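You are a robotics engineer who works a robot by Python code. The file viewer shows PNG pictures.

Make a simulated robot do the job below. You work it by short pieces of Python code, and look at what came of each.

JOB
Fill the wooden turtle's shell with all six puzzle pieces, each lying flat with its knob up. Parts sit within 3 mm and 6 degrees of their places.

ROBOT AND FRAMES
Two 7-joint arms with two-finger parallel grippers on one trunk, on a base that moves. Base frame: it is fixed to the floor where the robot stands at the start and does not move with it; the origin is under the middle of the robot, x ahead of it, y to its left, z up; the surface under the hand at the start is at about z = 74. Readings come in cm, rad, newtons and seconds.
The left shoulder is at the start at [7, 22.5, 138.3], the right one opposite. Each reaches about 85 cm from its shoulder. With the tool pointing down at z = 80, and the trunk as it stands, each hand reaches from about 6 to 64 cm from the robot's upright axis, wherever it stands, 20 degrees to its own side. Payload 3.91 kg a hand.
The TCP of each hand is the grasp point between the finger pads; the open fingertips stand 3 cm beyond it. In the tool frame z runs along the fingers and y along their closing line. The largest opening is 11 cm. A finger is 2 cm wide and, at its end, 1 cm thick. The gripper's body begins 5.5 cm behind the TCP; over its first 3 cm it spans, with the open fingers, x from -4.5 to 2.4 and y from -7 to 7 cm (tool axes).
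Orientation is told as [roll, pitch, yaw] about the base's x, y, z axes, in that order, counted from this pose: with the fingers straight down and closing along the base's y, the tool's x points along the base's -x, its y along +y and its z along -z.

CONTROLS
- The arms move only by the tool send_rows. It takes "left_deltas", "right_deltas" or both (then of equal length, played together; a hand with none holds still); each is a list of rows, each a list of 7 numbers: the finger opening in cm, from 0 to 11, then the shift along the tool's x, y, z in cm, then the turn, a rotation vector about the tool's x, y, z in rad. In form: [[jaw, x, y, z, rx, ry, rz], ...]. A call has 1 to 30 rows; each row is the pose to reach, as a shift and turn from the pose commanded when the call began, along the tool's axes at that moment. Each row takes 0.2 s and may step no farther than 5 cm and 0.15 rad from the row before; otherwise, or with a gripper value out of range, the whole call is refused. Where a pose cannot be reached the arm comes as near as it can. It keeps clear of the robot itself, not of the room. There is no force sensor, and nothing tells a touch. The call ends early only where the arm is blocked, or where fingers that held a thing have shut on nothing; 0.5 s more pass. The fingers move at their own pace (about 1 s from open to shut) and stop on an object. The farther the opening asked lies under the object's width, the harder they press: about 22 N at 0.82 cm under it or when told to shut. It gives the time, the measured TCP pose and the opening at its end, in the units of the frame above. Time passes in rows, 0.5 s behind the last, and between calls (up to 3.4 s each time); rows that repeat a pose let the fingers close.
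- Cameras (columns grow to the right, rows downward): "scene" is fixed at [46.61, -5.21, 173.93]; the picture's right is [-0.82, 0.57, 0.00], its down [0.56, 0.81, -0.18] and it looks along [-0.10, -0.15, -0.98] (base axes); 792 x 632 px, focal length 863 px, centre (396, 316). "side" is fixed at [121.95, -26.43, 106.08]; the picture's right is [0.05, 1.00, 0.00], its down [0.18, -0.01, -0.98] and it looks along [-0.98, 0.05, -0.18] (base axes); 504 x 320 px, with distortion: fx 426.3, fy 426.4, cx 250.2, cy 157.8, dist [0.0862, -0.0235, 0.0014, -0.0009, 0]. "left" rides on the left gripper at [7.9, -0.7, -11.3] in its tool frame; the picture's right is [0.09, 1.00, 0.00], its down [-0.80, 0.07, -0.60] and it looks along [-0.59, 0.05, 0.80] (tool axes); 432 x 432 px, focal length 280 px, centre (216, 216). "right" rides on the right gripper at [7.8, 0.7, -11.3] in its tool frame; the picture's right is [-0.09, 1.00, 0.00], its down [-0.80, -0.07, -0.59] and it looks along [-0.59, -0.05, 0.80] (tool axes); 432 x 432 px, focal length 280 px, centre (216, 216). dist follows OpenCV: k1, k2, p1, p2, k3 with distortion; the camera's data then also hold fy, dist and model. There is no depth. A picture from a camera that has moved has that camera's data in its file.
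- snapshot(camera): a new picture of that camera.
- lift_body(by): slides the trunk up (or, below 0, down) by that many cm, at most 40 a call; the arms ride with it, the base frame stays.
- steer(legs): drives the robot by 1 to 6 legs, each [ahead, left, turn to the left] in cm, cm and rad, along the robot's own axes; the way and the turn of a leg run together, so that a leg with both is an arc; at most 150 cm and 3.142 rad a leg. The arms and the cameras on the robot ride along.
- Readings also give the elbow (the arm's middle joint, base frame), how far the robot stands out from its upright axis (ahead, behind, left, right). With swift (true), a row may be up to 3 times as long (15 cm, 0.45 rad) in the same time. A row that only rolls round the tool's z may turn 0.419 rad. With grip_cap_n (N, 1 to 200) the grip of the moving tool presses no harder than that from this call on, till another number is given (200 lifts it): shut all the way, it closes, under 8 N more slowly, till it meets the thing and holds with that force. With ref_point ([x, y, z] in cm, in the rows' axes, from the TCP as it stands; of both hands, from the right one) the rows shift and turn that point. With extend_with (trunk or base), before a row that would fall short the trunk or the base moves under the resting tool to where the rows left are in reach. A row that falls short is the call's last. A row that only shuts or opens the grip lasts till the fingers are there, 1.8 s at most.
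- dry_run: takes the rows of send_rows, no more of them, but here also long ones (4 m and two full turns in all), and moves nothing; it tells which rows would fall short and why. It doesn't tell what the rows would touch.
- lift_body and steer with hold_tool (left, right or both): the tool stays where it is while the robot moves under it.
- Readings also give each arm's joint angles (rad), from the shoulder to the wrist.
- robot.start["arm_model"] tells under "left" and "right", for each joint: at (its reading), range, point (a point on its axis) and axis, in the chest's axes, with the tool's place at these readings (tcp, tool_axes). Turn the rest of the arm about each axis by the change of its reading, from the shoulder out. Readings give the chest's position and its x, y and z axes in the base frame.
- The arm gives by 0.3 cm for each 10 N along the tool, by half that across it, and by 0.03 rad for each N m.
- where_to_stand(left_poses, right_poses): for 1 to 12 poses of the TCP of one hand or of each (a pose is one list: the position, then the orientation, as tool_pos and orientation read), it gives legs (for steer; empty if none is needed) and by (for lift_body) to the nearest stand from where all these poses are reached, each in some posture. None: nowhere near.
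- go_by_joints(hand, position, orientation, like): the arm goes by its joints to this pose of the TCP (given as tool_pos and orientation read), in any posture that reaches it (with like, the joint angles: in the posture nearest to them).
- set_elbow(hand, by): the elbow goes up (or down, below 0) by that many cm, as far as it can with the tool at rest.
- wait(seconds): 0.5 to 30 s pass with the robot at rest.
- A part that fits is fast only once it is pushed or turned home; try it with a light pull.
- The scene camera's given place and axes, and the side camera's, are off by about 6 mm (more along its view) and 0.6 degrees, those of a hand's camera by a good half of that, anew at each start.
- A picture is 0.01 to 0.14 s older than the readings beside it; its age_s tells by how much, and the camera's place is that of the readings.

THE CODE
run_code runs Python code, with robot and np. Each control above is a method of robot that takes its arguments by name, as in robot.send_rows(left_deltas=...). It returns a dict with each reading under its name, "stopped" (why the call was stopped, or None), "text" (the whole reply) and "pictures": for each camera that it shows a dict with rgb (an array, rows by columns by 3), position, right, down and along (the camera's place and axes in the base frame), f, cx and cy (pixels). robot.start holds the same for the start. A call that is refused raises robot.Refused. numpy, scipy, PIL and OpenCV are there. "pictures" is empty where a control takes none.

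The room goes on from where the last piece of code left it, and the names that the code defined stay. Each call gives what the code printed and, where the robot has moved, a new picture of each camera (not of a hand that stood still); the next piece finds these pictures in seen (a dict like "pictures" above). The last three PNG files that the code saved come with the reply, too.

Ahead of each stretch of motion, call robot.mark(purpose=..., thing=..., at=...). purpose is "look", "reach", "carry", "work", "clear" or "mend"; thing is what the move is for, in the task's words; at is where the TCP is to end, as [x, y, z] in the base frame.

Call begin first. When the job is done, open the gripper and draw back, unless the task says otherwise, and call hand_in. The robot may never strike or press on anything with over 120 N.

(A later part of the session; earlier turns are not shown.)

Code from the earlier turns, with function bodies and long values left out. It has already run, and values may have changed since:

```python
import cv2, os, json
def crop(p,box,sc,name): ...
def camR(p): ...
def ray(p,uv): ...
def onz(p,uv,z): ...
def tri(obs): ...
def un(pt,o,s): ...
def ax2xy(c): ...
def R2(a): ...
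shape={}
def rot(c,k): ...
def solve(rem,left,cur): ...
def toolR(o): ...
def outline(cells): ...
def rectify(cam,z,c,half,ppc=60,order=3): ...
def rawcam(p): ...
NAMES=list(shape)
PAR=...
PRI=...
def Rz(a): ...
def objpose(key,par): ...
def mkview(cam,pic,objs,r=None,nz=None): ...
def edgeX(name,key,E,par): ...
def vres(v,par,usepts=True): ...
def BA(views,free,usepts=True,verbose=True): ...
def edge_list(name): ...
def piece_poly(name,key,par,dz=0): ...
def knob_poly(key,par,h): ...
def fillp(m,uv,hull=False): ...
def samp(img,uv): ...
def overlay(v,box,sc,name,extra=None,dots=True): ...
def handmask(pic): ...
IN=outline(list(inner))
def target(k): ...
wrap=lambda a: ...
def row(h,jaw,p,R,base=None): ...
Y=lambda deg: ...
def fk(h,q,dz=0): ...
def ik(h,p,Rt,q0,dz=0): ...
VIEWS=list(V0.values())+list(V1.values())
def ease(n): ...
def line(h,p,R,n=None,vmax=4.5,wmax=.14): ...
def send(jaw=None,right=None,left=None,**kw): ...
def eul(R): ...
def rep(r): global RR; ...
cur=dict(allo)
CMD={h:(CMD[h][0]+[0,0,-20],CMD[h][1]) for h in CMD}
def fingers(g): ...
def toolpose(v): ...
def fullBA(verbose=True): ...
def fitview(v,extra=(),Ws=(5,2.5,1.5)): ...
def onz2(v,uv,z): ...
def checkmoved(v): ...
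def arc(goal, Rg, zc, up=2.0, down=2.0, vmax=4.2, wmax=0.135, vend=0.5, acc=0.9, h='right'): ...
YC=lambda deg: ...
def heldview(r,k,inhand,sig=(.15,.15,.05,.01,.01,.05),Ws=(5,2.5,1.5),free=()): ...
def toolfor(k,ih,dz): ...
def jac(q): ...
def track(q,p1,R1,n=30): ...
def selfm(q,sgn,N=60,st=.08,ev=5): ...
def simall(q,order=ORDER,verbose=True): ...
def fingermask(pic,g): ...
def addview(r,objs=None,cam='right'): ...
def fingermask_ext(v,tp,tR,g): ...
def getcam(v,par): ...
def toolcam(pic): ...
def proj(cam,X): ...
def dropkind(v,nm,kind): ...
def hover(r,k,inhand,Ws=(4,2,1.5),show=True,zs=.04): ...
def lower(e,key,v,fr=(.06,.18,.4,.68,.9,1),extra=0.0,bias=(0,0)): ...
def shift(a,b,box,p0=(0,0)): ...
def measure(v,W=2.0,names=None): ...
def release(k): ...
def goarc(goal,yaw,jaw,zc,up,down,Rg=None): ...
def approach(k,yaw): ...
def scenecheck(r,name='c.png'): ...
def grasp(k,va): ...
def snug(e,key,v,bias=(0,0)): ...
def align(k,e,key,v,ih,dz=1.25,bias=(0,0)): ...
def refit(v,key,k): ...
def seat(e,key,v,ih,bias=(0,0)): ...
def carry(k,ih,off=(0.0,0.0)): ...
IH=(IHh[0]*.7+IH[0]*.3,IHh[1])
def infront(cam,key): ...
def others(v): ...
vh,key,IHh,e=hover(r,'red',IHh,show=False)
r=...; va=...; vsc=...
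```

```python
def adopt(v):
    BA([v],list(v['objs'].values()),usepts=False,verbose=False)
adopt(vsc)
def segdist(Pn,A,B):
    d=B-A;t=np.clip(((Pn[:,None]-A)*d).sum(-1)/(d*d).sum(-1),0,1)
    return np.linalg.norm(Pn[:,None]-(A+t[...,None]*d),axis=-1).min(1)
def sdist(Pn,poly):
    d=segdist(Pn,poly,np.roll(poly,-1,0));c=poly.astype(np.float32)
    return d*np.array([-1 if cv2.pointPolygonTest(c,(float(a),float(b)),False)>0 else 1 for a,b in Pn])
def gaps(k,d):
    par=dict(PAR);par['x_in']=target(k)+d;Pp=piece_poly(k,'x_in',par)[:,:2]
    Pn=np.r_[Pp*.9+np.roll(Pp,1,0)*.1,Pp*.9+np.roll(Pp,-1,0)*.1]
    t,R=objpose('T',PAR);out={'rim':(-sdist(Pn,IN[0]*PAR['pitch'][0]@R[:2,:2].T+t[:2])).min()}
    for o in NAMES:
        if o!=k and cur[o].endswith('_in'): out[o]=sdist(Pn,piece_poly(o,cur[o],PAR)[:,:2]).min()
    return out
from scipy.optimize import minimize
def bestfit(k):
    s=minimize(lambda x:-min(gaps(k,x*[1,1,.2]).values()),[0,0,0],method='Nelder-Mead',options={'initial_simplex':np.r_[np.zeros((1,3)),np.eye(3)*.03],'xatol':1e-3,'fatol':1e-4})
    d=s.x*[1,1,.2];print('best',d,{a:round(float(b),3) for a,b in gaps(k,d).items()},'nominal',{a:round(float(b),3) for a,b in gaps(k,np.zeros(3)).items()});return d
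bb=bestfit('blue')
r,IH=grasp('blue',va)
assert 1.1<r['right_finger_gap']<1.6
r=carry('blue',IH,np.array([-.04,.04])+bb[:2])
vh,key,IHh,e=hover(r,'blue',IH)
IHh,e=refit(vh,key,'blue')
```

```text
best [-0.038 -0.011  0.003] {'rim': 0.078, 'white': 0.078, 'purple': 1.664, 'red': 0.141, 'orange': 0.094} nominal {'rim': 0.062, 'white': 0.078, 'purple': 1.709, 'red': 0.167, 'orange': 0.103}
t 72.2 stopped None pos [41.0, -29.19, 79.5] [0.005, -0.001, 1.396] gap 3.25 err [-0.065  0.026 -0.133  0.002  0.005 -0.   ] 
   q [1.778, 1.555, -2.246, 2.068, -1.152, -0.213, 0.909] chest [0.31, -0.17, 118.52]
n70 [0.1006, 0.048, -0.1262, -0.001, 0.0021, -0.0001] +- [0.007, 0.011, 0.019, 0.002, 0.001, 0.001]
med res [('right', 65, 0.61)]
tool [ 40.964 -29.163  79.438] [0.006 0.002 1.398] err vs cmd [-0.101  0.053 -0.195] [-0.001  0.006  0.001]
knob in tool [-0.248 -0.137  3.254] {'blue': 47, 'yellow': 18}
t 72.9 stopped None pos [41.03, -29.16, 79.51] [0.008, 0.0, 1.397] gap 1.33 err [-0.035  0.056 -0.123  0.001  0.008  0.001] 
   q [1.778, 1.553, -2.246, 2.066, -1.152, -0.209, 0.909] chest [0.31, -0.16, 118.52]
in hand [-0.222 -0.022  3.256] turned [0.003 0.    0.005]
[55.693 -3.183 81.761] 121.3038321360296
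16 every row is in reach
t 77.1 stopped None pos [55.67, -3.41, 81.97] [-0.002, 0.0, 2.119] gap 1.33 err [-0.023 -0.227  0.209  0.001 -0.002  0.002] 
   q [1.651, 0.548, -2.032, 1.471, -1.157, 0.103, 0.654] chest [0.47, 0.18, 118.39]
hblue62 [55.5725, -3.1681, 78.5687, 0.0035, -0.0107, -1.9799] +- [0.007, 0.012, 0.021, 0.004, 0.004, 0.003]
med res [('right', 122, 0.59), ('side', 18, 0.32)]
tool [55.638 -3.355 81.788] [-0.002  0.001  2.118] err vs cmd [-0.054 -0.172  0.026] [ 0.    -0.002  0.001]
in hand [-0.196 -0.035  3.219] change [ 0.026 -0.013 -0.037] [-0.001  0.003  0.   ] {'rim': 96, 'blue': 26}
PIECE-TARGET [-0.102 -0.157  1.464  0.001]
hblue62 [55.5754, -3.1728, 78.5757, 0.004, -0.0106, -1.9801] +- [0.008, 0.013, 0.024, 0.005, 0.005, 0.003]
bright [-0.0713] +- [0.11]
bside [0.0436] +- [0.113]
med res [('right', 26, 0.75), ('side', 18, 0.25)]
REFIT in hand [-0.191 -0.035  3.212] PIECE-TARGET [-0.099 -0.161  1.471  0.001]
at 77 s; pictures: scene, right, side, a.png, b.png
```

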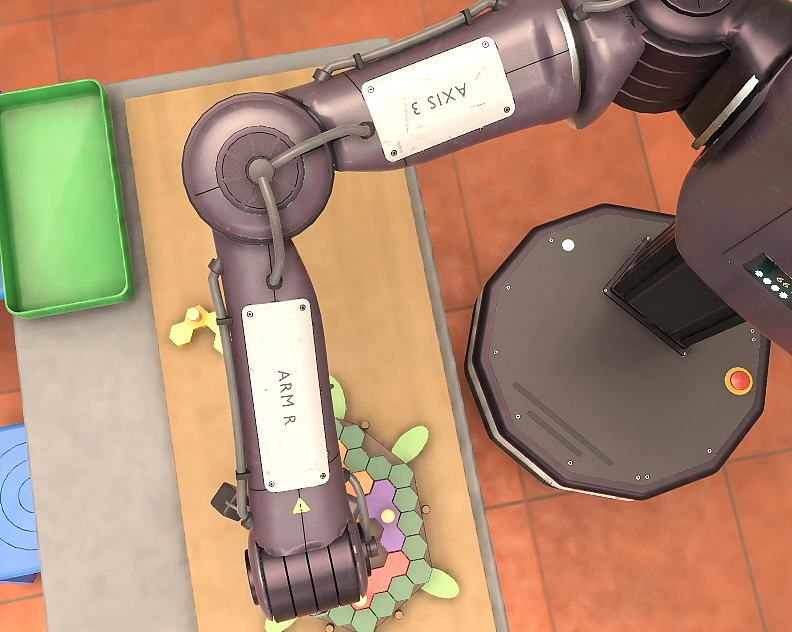

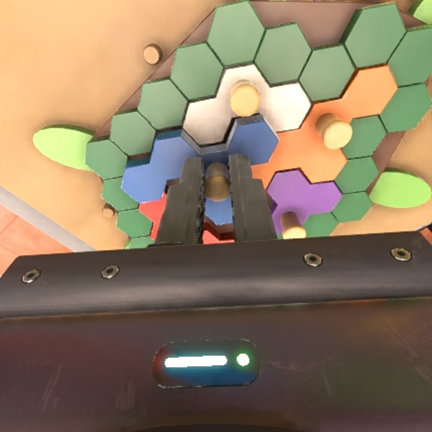

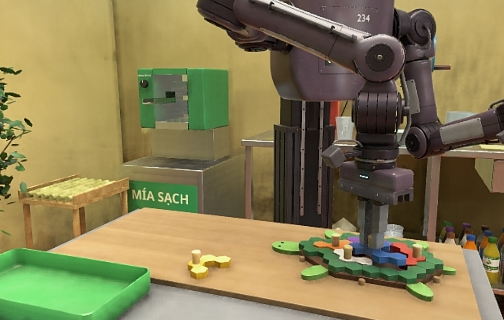

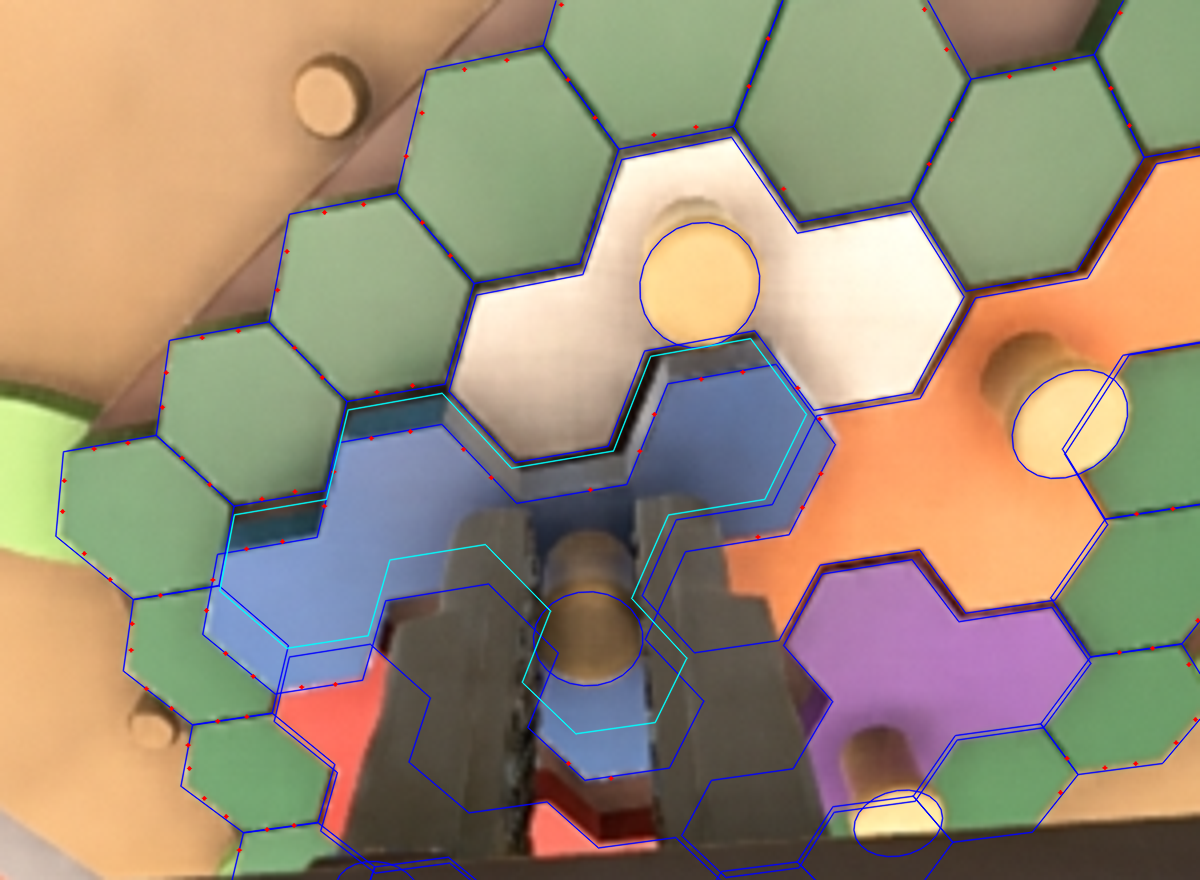

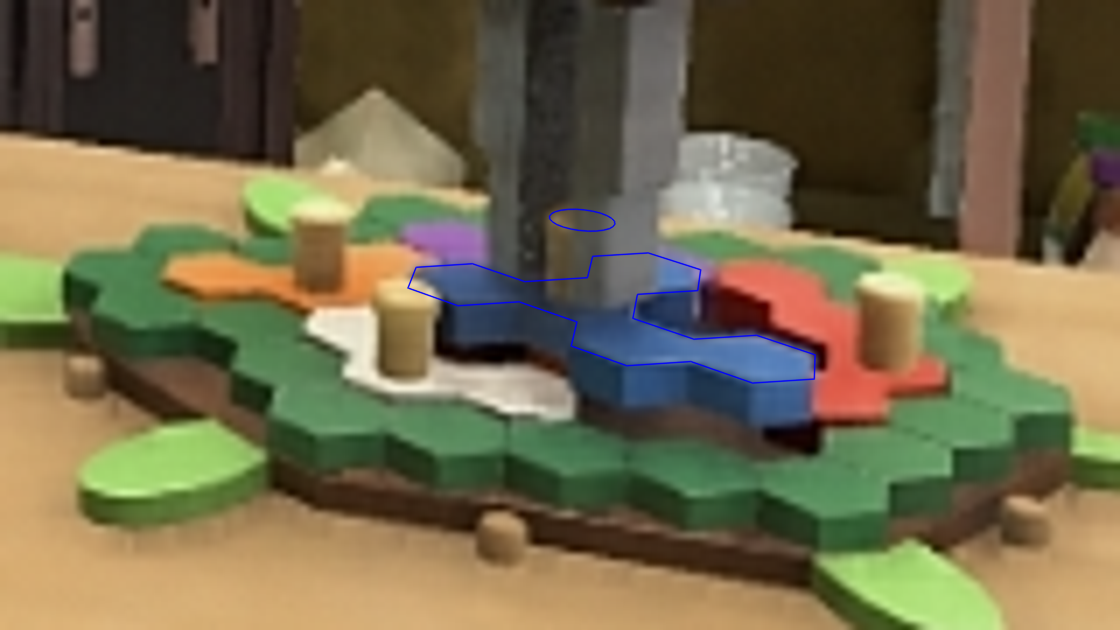

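```python
IH=IHh
r=align('blue',e,key,vh,IH,dz=1.18,bias=(-.035,-.015))
vh,key,IHh,e=hover(r,'blue',IH)
IHh,e=refit(vh,key,'blue');print(gaps('blue',e[[0,1,3]]))
```

```text
t 77.9 stopped None pos [55.79, -3.21, 81.6] [-0.002, 0.0, 2.119] gap 1.33 err [ 0.034 -0.173  0.103  0.001 -0.002  0.003] 
   q [1.66, 0.534, -2.056, 1.468, -1.138, 0.113, 0.663] chest [0.47, 0.17, 118.38]
hblue64 [55.5947, -2.997, 78.3131, 0.0029, -0.0117, -1.9798] +- [0.007, 0.012, 0.021, 0.004, 0.004, 0.003]
med res [('right', 120, 0.52), ('side', 16, 0.28)]
tool [55.659 -3.174 81.514] [-0.002  0.001  2.118] err vs cmd [-0.097 -0.137  0.017] [ 0.    -0.002  0.002]
in hand [-0.187 -0.03   3.2  ] change [ 0.003  0.005 -0.012] [ 0.     0.001 -0.001] {'rim': 94, 'blue': 26}
PIECE-TARGET [-0.079  0.014  1.208  0.001]
hblue64 [55.597, -3.0049, 78.323, 0.0032, -0.0122, -1.9798] +- [0.008, 0.013, 0.024, 0.005, 0.005, 0.003]
bright [-0.0631] +- [0.112]
bside [0.1123] +- [0.117]
med res [('right', 26, 0.85), ('side', 16, 0.22)]
REFIT in hand [-0.18  -0.028  3.191] PIECE-TARGET [-0.077  0.007  1.218  0.001]
{'rim': np.float64(0.0829804393992329), 'white': np.float64(0.07399197486973162), 'purple': np.float64(1.6507095571228474), 'red': np.float64(0.11041164542765732), 'orange': np.float64(0.053992967154521454)}
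at 78 s; pictures: scene, side, a.png, b.png
```

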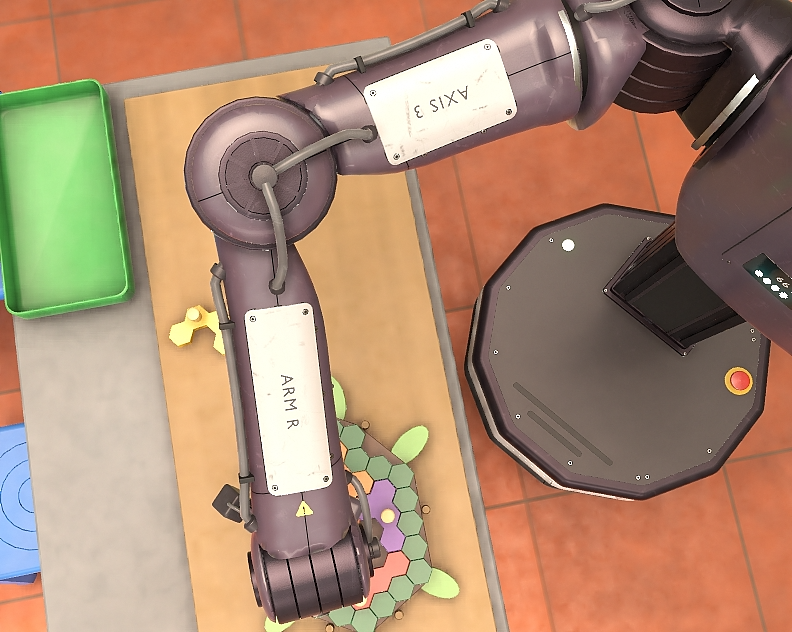

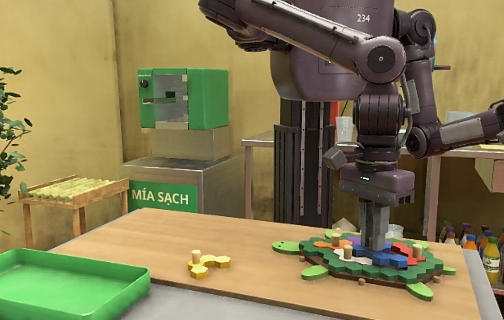

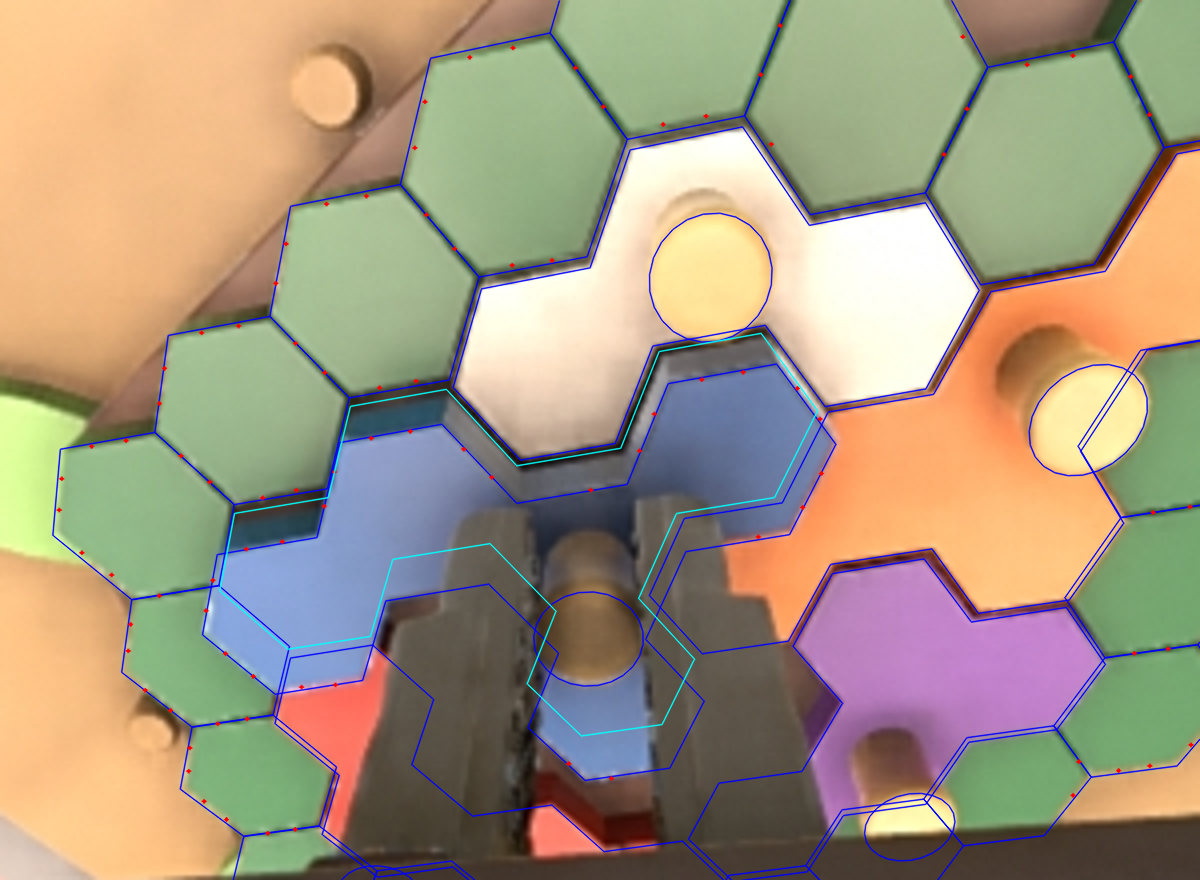

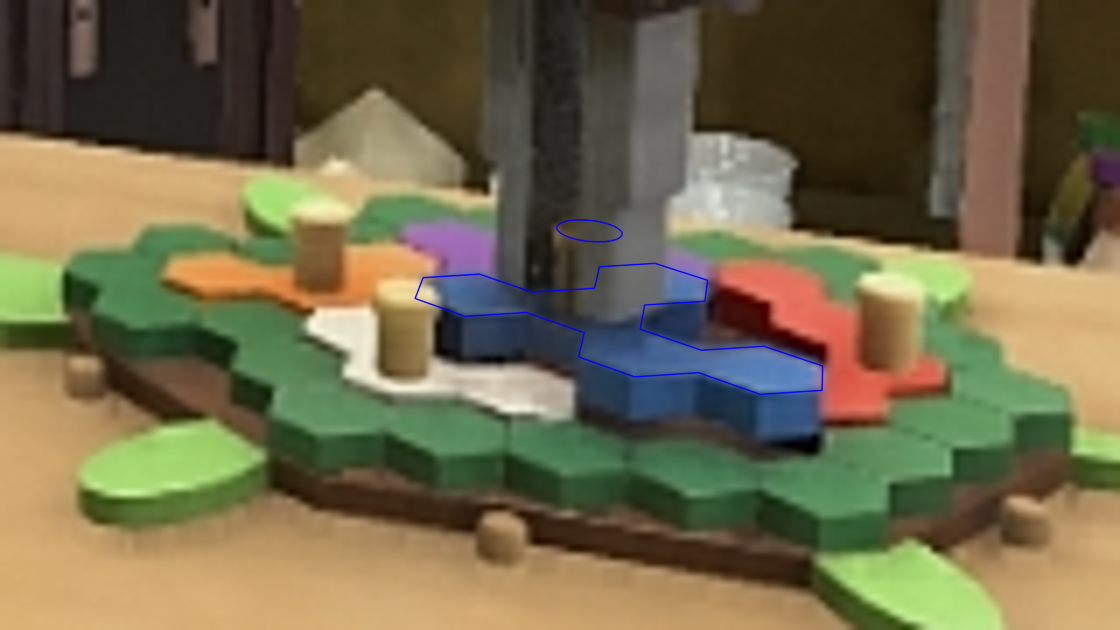

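```python
r=seat(e,key,vh,IH,(-.04,-.01))
vh,key,IHh,e=hover(r,'blue',IH)
IHh,e=refit(vh,key,'blue');print(gaps('blue',e[[0,1,3]]));others(vh)
```

```text
t 79.6 stopped None pos [55.82, -3.18, 80.53] [-0.003, 0.001, 2.119] gap 1.33 err [ 0.027 -0.127  0.213  0.001 -0.003  0.004] 
   q [1.637, 0.522, -2.061, 1.44, -1.122, 0.108, 0.653] chest [0.29, 0.02, 118.38]
hblue66 [55.6564, -2.9979, 77.3821, 0.0131, -0.0224, -1.958] +- [0.009, 0.014, 0.023, 0.005, 0.005, 0.004]
med res [('right', 102, 0.67), ('side', 17, 1.24)]
tool [55.662 -3.204 80.519] [-0.002  0.002  2.118] err vs cmd [-0.131 -0.15   0.202] [-0.001 -0.003  0.003]
in hand [-0.186 -0.095  3.137] change [ 0.005 -0.06  -0.075] [ 0.014 -0.003 -0.022] {'rim': 83, 'blue': 19}
PIECE-TARGET [-0.018  0.014  0.277  0.023]
hblue66 [55.656, -2.9698, 77.3658, 0.012, -0.0211, -1.9505] +- [0.01, 0.017, 0.027, 0.005, 0.005, 0.004]
bright [0.5906] +- [0.137]
bside [0.0335] +- [0.134]
med res [('right', 19, 0.98), ('side', 17, 0.91)]
REFIT in hand [-0.21  -0.109  3.153] PIECE-TARGET [-0.018  0.042  0.261  0.031]
{'rim': np.float64(-0.05302986493478844), 'white': np.float64(0.03691071149290414), 'purple': np.float64(1.6365300224783914), 'red': np.float64(-0.026247730680378605), 'orange': np.float64(0.1067991550284318)}
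   white 18 [-0.027  0.003  0.003]
   purple 14 [-0.034  0.     0.005]
   red 0 [-0.034  0.032  0.005]
   orange 27 [-0.03  -0.023  0.005]
at 80 s; pictures: scene, right, side, a.png, b.png
```

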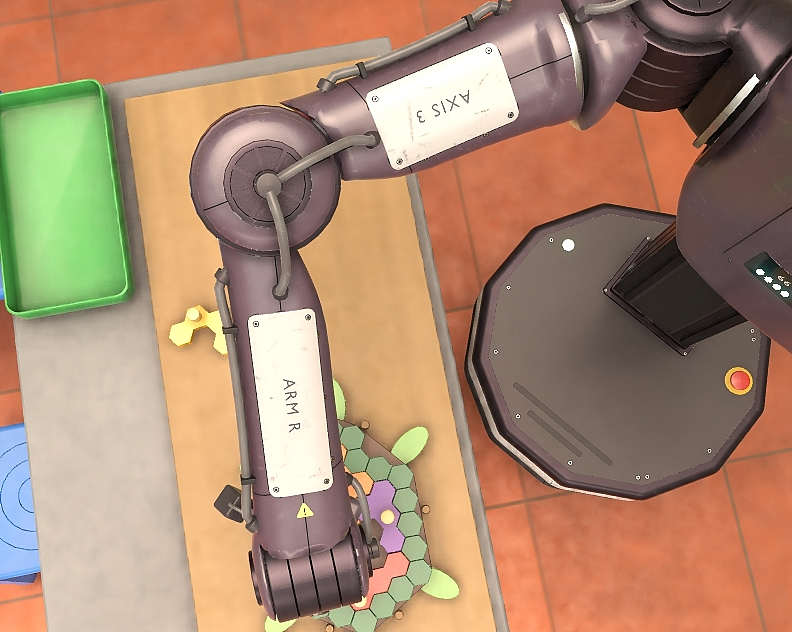

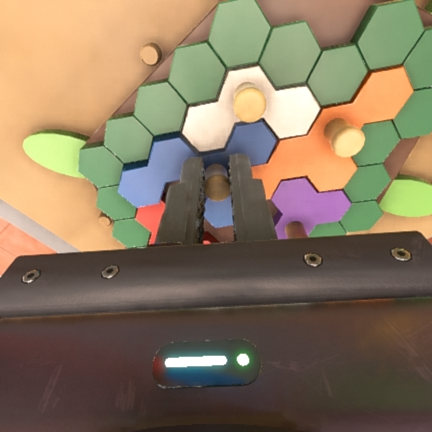

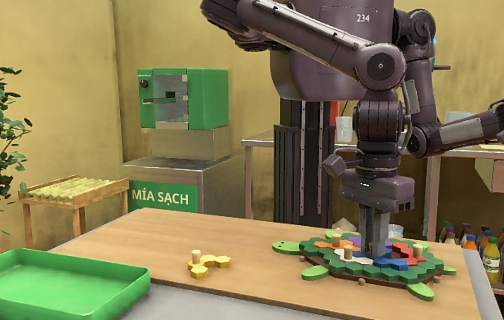

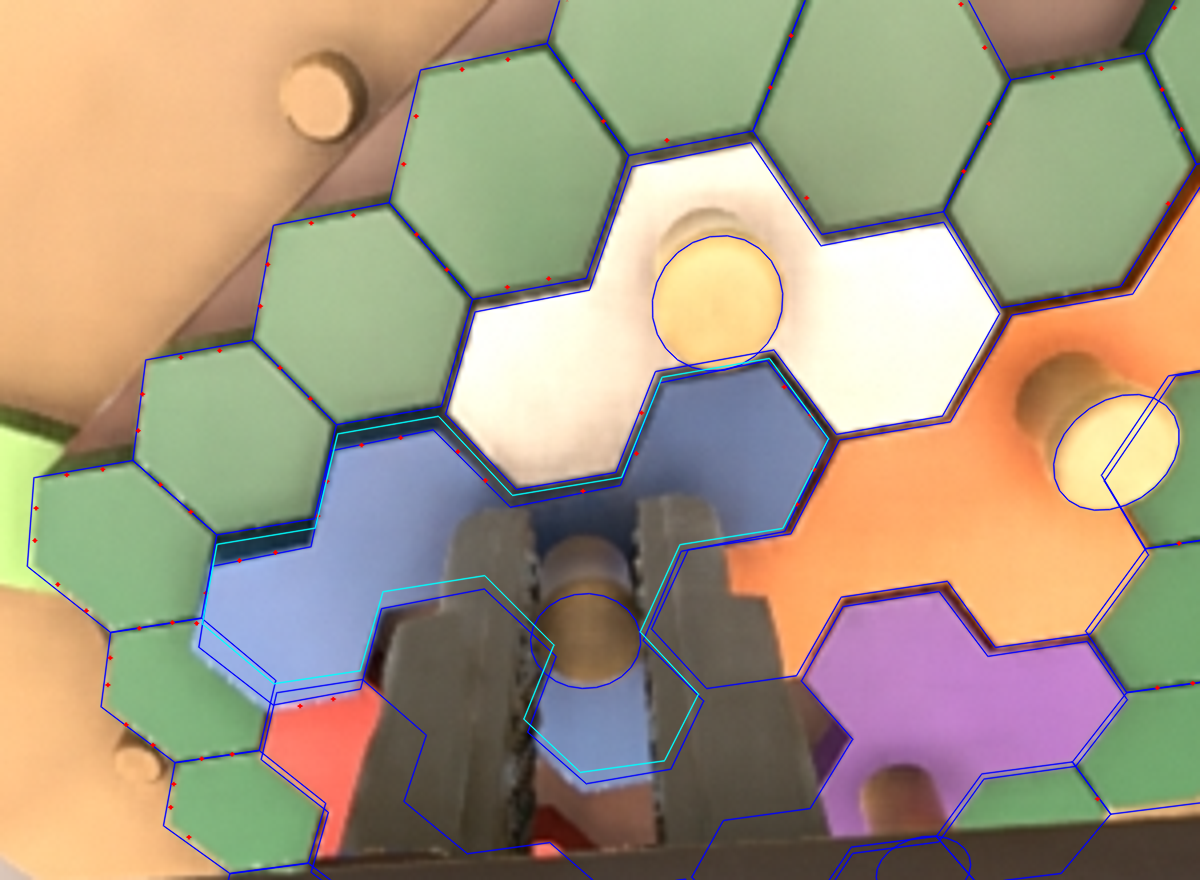

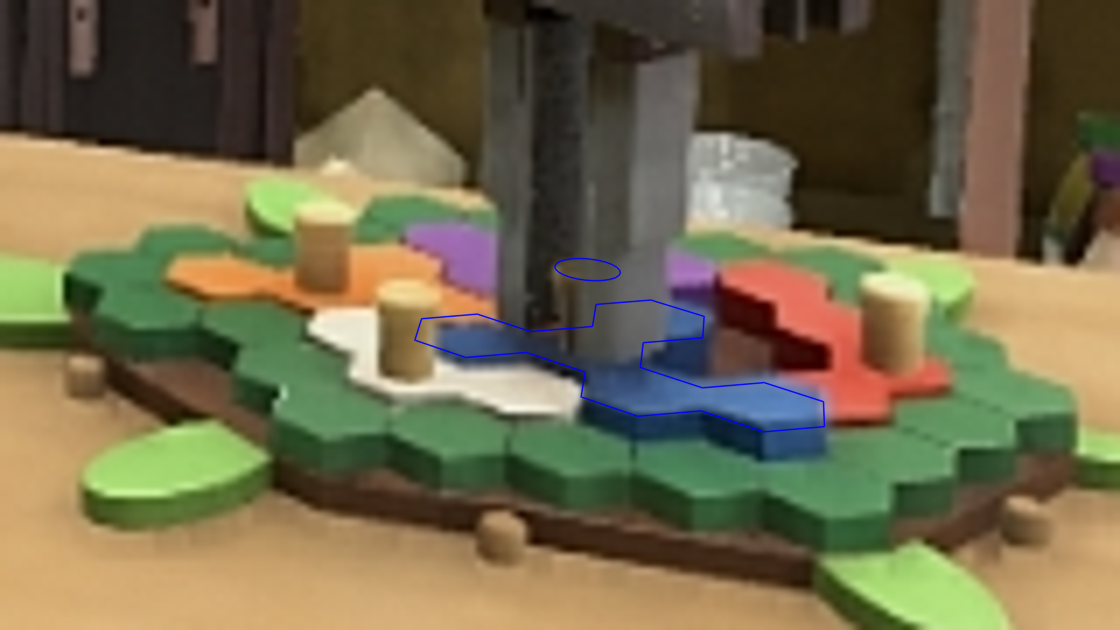

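```python
def moveT(new):
    rel={k:PAR[k+'_in']-target(k) for k in NAMES if cur[k].endswith('_in')}
    PAR['T']=new.copy()
    for k in rel: PAR[k+'_in']=target(k)+rel[k]
def sideT(vs):
    old=PAR['T'].copy();PRI['T']=(old,np.array([.1,.1,.01]))
    for W in(2,1.5):
        measure(vs,W,['rim']);BA([dict(vs,edges={'rim':vs['edges']['rim']})],['T'],usepts=False,verbose=False)
    PRI.pop('T');new=PAR['T'].copy();PAR['T']=old;return new
print('before',sideT(VIEWS[-3])-PAR['T'],'now',sideT(VIEWS[-1])-PAR['T'])
moveT(PAR['T']+sideT(VIEWS[-1])-sideT(VIEWS[-3]))
def tiltfit(r,k,ih):
    v,key,_,_=hover(r,k,ih,show=False);vs=VIEWS[-1]
    PRI[key]=(PAR[key].copy(),np.array([.3,.3,.3,.1,.1,.1]))
    for W in(4,3,2,1.5):
        measure(v,W,[k]);dropkind(v,k,2);measure(vs,min(W,2),[k]);dropkind(vs,k,2);BA([v,vs],[key],usepts=False,verbose=W<2)
    t,R=objpose(key,PAR);x=target(k)
    for c in shape[k]:
        u=ax2xy(c)*PAR['pitch'][0];print(c,t+R@np.r_[u,-.5]-np.r_[x[:2]+R2(x[2])@u,PAR['zq'][0]-.5])
    overlay(v,(90,90,310,250),6,'a.png');overlay(dict(vs,objs={k:key}),(340,235,430,285),14,'b.png');crop(vs['pic'],(340,235,430,285),14,'c.png')
    return v,key
vh,key=tiltfit(r,'blue',IH)
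```

```text
before [ 0.048 -0.012  0.002] now [0.124 0.035 0.001]
hblue68 [55.7395, -2.9613, 77.3872, 0.0142, -0.0235, -1.9584] +- [0.009, 0.014, 0.024, 0.005, 0.005, 0.004]
med res [('right', 102, 0.66), ('side', 17, 1.52)]
tool [55.745 -3.161 80.519] [-0.002  0.002  2.118] err vs cmd [-0.048 -0.108  0.202] [-0.001 -0.003  0.003]
in hand [-0.181 -0.092  3.131] change [ 0.01  -0.057 -0.081] [ 0.016 -0.003 -0.022] {'rim': 83, 'blue': 19}
PIECE-TARGET [-0.018  0.008  0.282  0.024]
hblue68 [55.7075, -2.9, 77.3558, 0.0789, -0.04, -1.9849] +- [0.009, 0.015, 0.028, 0.006, 0.007, 0.004]
med res [('right', 106, 0.58), ('side', 17, 0.34)]
(0, 0) [-0.03   0.109  0.253]
(1, 0) [-0.032  0.121  0.024]
(0, -1) [-0.026  0.109  0.356]
(-1, 1) [-0.032  0.096  0.378]
(-2, 1) [-0.029  0.084  0.607]
at 80 s; pictures: a.png, b.png, c.png
```

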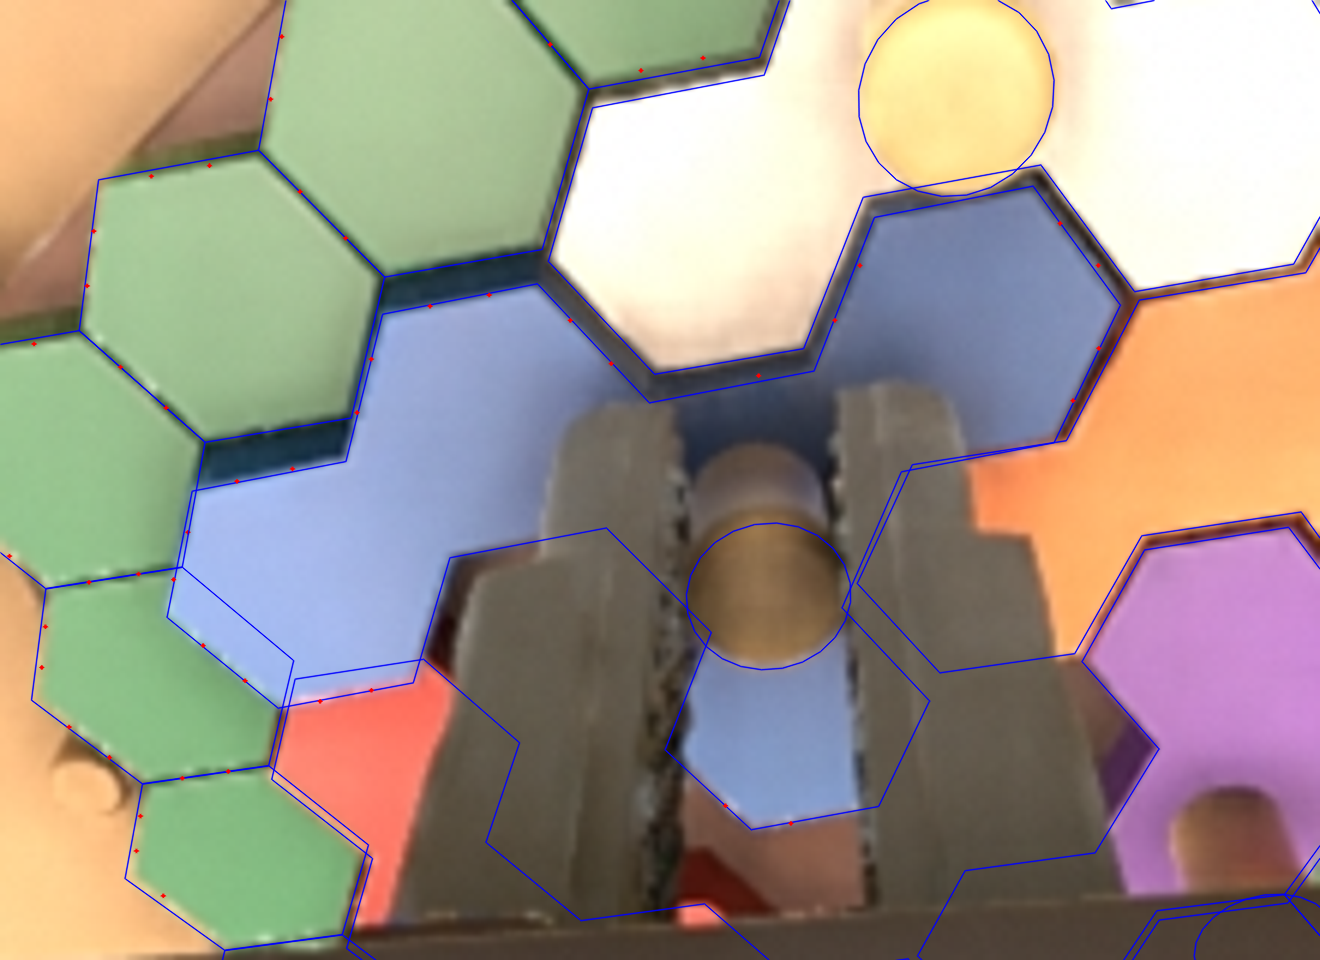

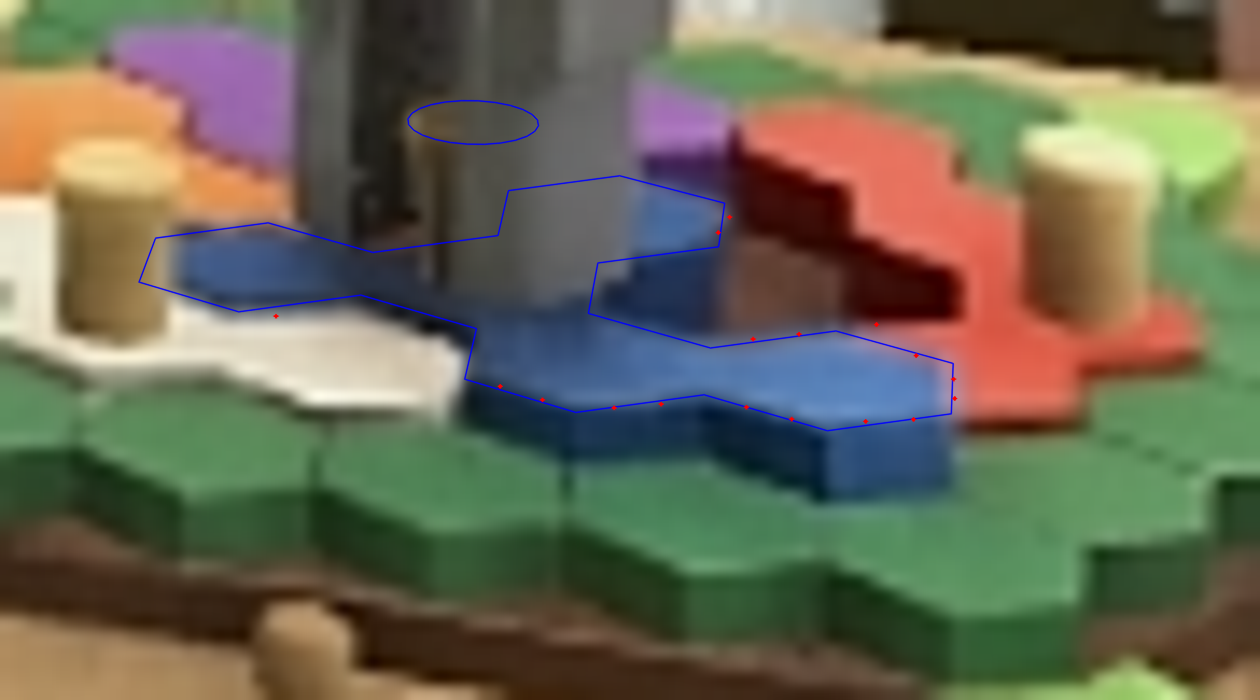

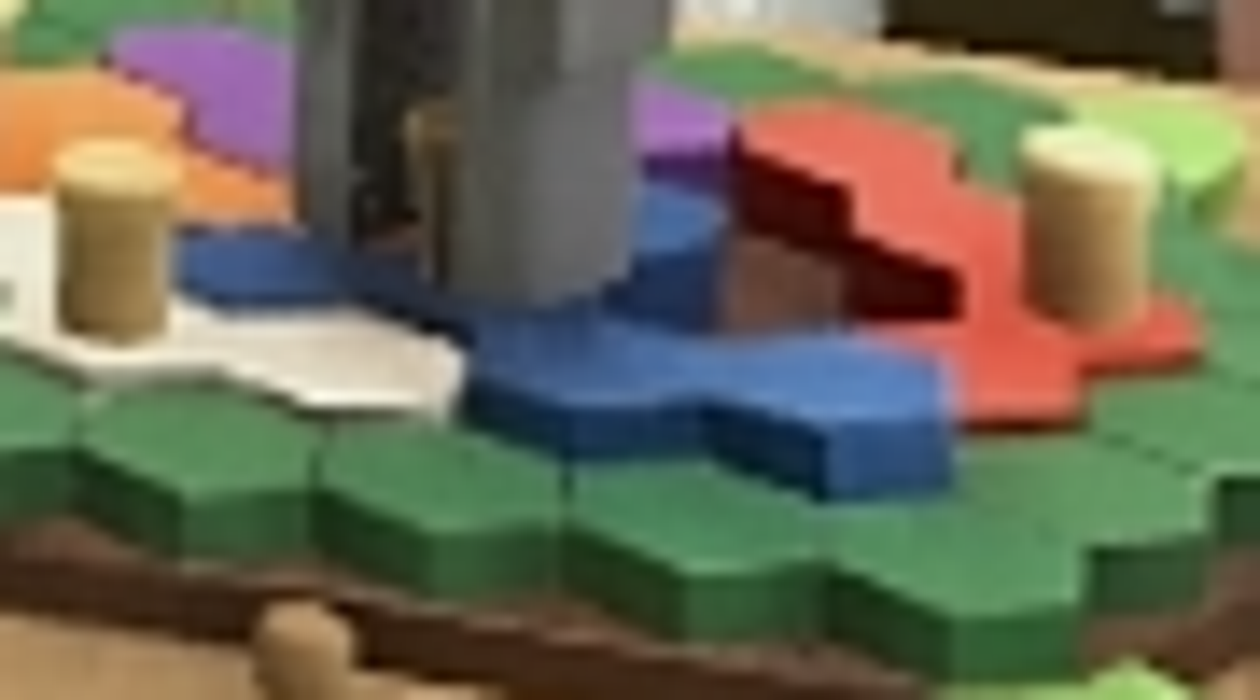

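```python
p0,R0=CMD['right']
robot.mark(purpose='mend',thing='blue puzzle piece',at=(p0+[0,-.05,0]).tolist())
r=send(0,right=[(p0+[0,-.04,.22],R0),(p0+[0,-.11,.3],R0)])
vs=addview(r,cam='side');vs['objs']['blue']=key;vs['mask']=VIEWS[-2]['mask'];dT=sideT(vs)-sideT(VIEWS[-2]);print('turtle',dT);moveT(PAR['T']+dT)
vh,key=tiltfit(r,'blue',IH)
```

```text
t 80.2 stopped None pos [55.94, -3.16, 80.61] [-0.003, 0.0, 2.119] gap 1.33 err [ 0.147  0.003 -0.007  0.002 -0.003  0.004] 
   q [1.639, 0.527, -2.059, 1.445, -1.124, 0.108, 0.653] chest [0.56, 0.15, 118.4]
turtle [ 0.013 -0.006  0.001]
hblue71 [55.8148, -2.9904, 77.4096, 0.0157, -0.0199, -1.9574] +- [0.01, 0.014, 0.024, 0.005, 0.005, 0.004]
med res [('right', 105, 0.74), ('side', 17, 1.28)]
tool [55.817 -3.206 80.537] [-0.003 -0.     2.118] err vs cmd [ 0.024 -0.042 -0.08 ] [ 0.002 -0.002  0.003]
in hand [-0.184 -0.101  3.128] change [ 0.007 -0.066 -0.084] [ 0.013 -0.004 -0.023] {'rim': 86, 'blue': 19}
PIECE-TARGET [ 0.056 -0.023  0.305  0.023]
hblue71 [55.7742, -2.9375, 77.3824, 0.0833, -0.0321, -1.9824] +- [0.009, 0.015, 0.028, 0.006, 0.007, 0.004]
med res [('right', 109, 0.64), ('side', 17, 0.31)]
(0, 0) [0.032 0.072 0.279]
(1, 0) [0.031 0.083 0.048]
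(0, -1) [0.033 0.069 0.404]
(-1, 1) [0.031 0.063 0.386]
(-2, 1) [0.031 0.051 0.617]
at 80 s; pictures: scene, side, a.png, b.png, c.png
```

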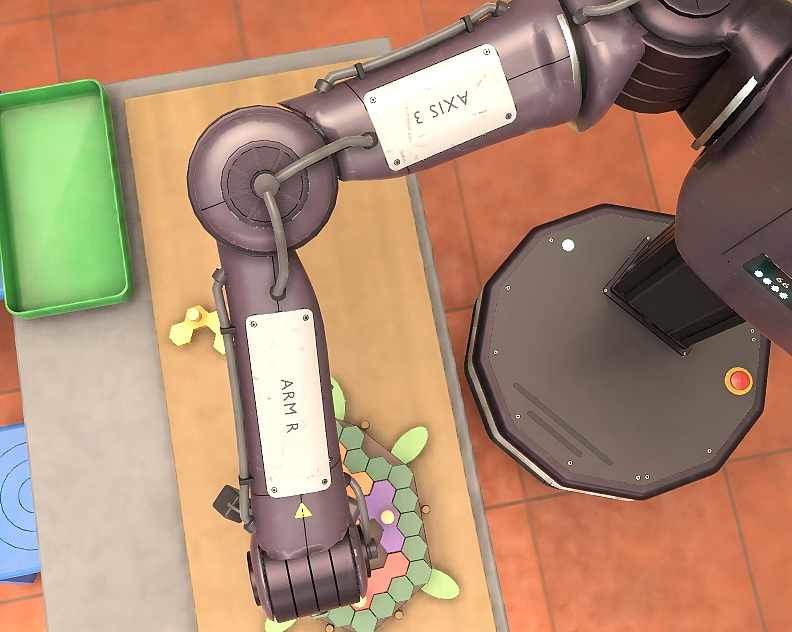

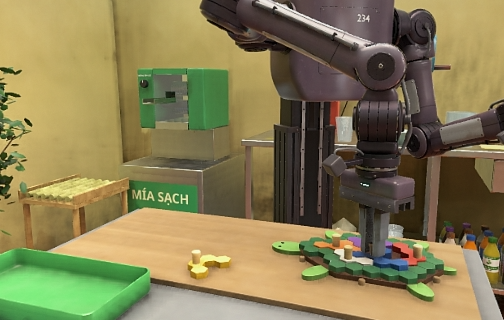

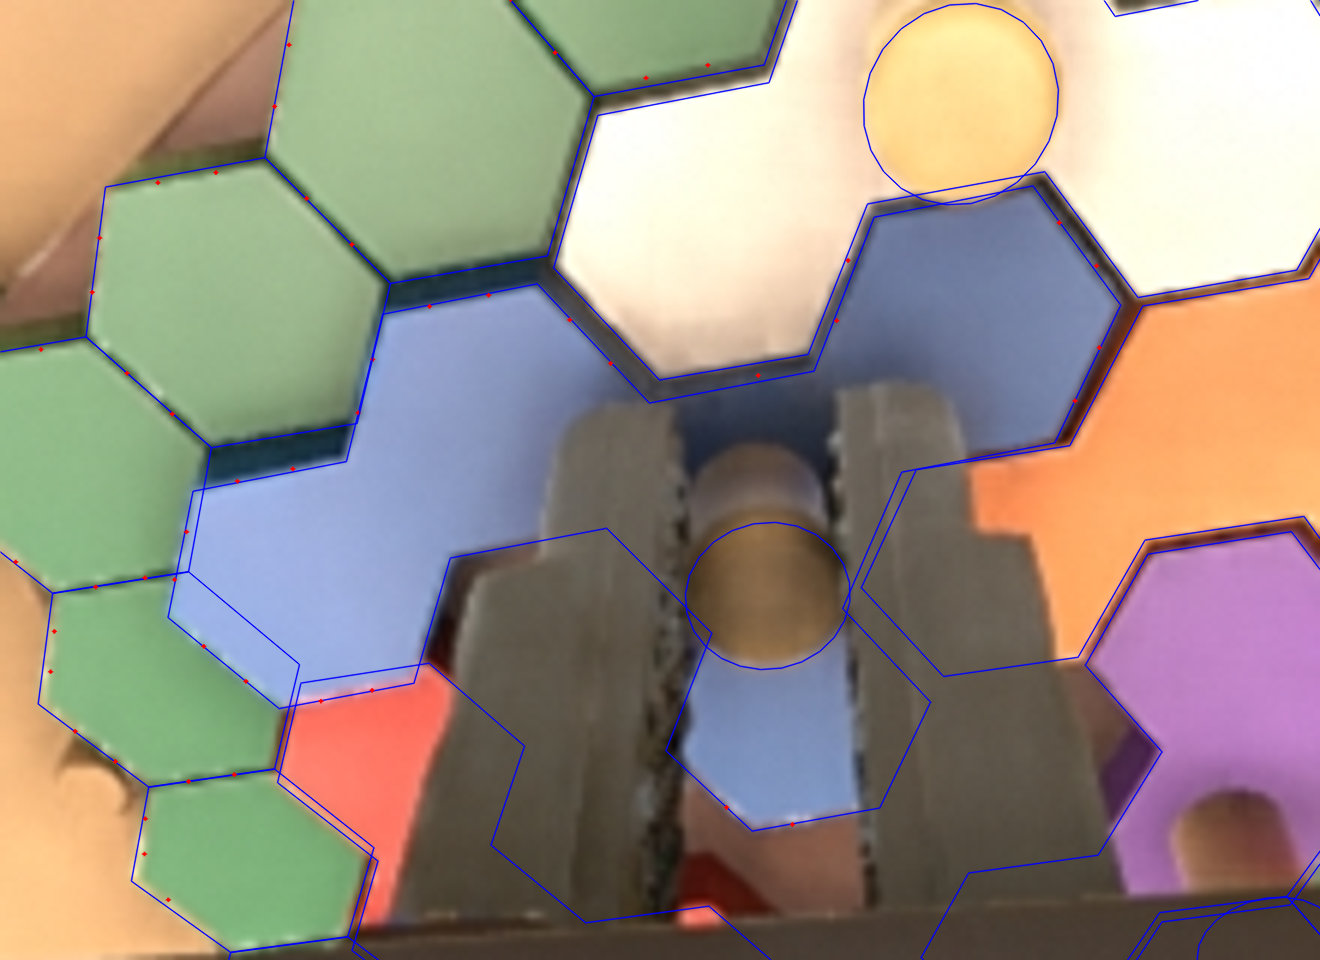

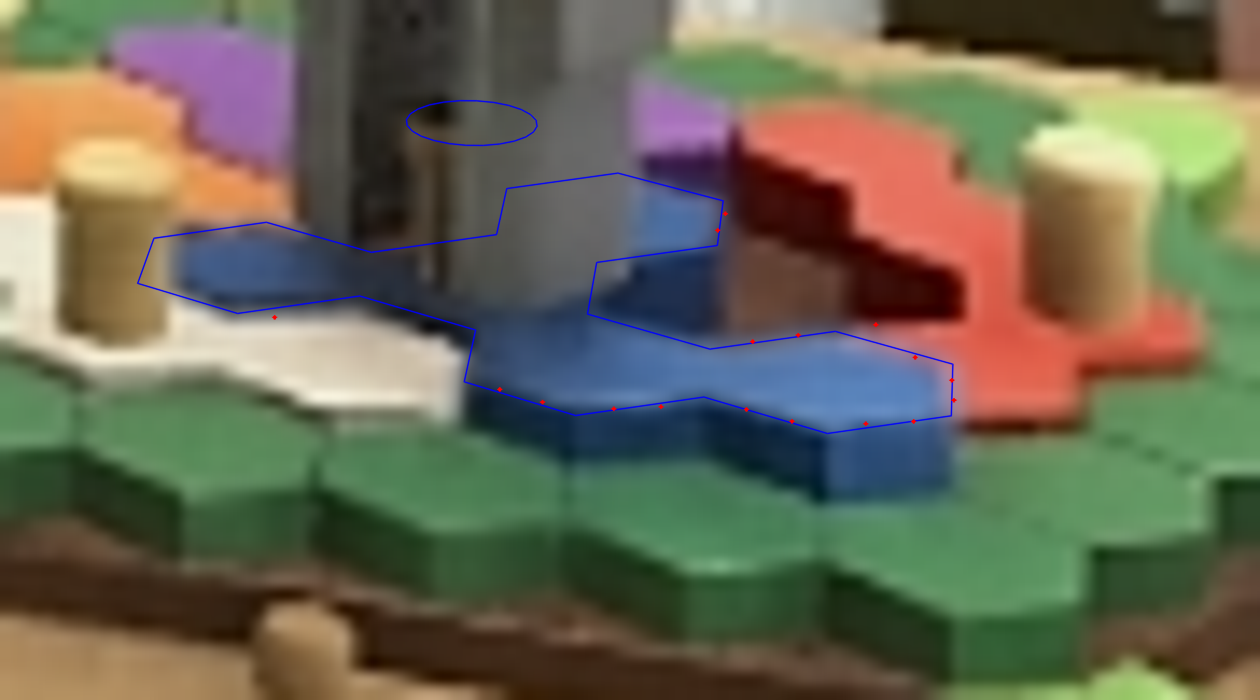

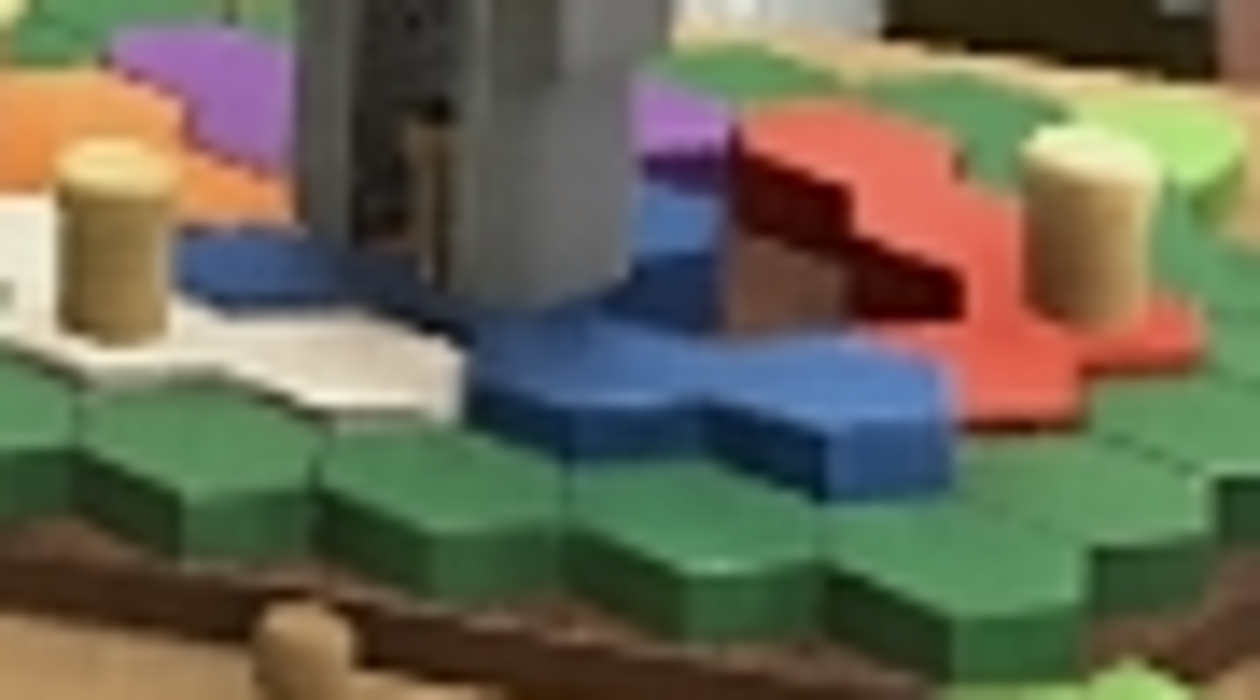

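```python
p0,R0=CMD['right']
r=send(0,right=[(p0+[-.045,-.055,.04],R0),(p0+[-.085,-.105,.06],R0)])
def trackT(r,k,key):
    prev=VIEWS[-1];assert prev['cam']=='side'
    vs=addview(r,cam='side');vs['objs'][k]=key;vs['mask']=prev['mask'];dT=sideT(vs)-sideT(prev);print('turtle',dT);moveT(PAR['T']+dT)
trackT(r,'blue',key)
vh,key=tiltfit(r,'blue',IH)
```

```text
t 80.8 stopped None pos [55.87, -3.27, 80.74] [-0.003, 0.002, 2.117] gap 1.33 err [ 0.162 -0.002  0.063 -0.    -0.004  0.002] 
   q [1.641, 0.532, -2.058, 1.456, -1.126, 0.105, 0.656] chest [0.55, 0.15, 118.41]
turtle [ 0.003 -0.003  0.   ]
hblue74 [55.6757, -3.0444, 77.5752, 0.0194, -0.0205, -1.9785] +- [0.008, 0.019, 0.024, 0.005, 0.005, 0.004]
med res [('right', 106, 0.68), ('side', 15, 1.0)]
tool [55.701 -3.302 80.654] [-0.002  0.002  2.118] err vs cmd [-0.007 -0.034 -0.023] [-0.    -0.003  0.003]
in hand [-0.238 -0.105  3.079] change [-0.047 -0.07  -0.133] [ 0.016 -0.009 -0.002] {'rim': 86, 'blue': 20}
PIECE-TARGET [-0.085 -0.074  0.47   0.002]
hblue74 [55.671, -3.0516, 77.5686, 0.0656, -0.0289, -1.9822] +- [0.009, 0.017, 0.03, 0.007, 0.007, 0.004]
med res [('right', 108, 0.62), ('side', 17, 0.31)]
(0, 0) [-0.075 -0.049  0.465]
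(1, 0) [-0.076 -0.041  0.279]
(0, -1) [-0.073 -0.049  0.557]
(-1, 1) [-0.076 -0.056  0.558]
(-2, 1) [-0.074 -0.064  0.744]
at 81 s; pictures: scene, side, a.png, b.png, c.png
```

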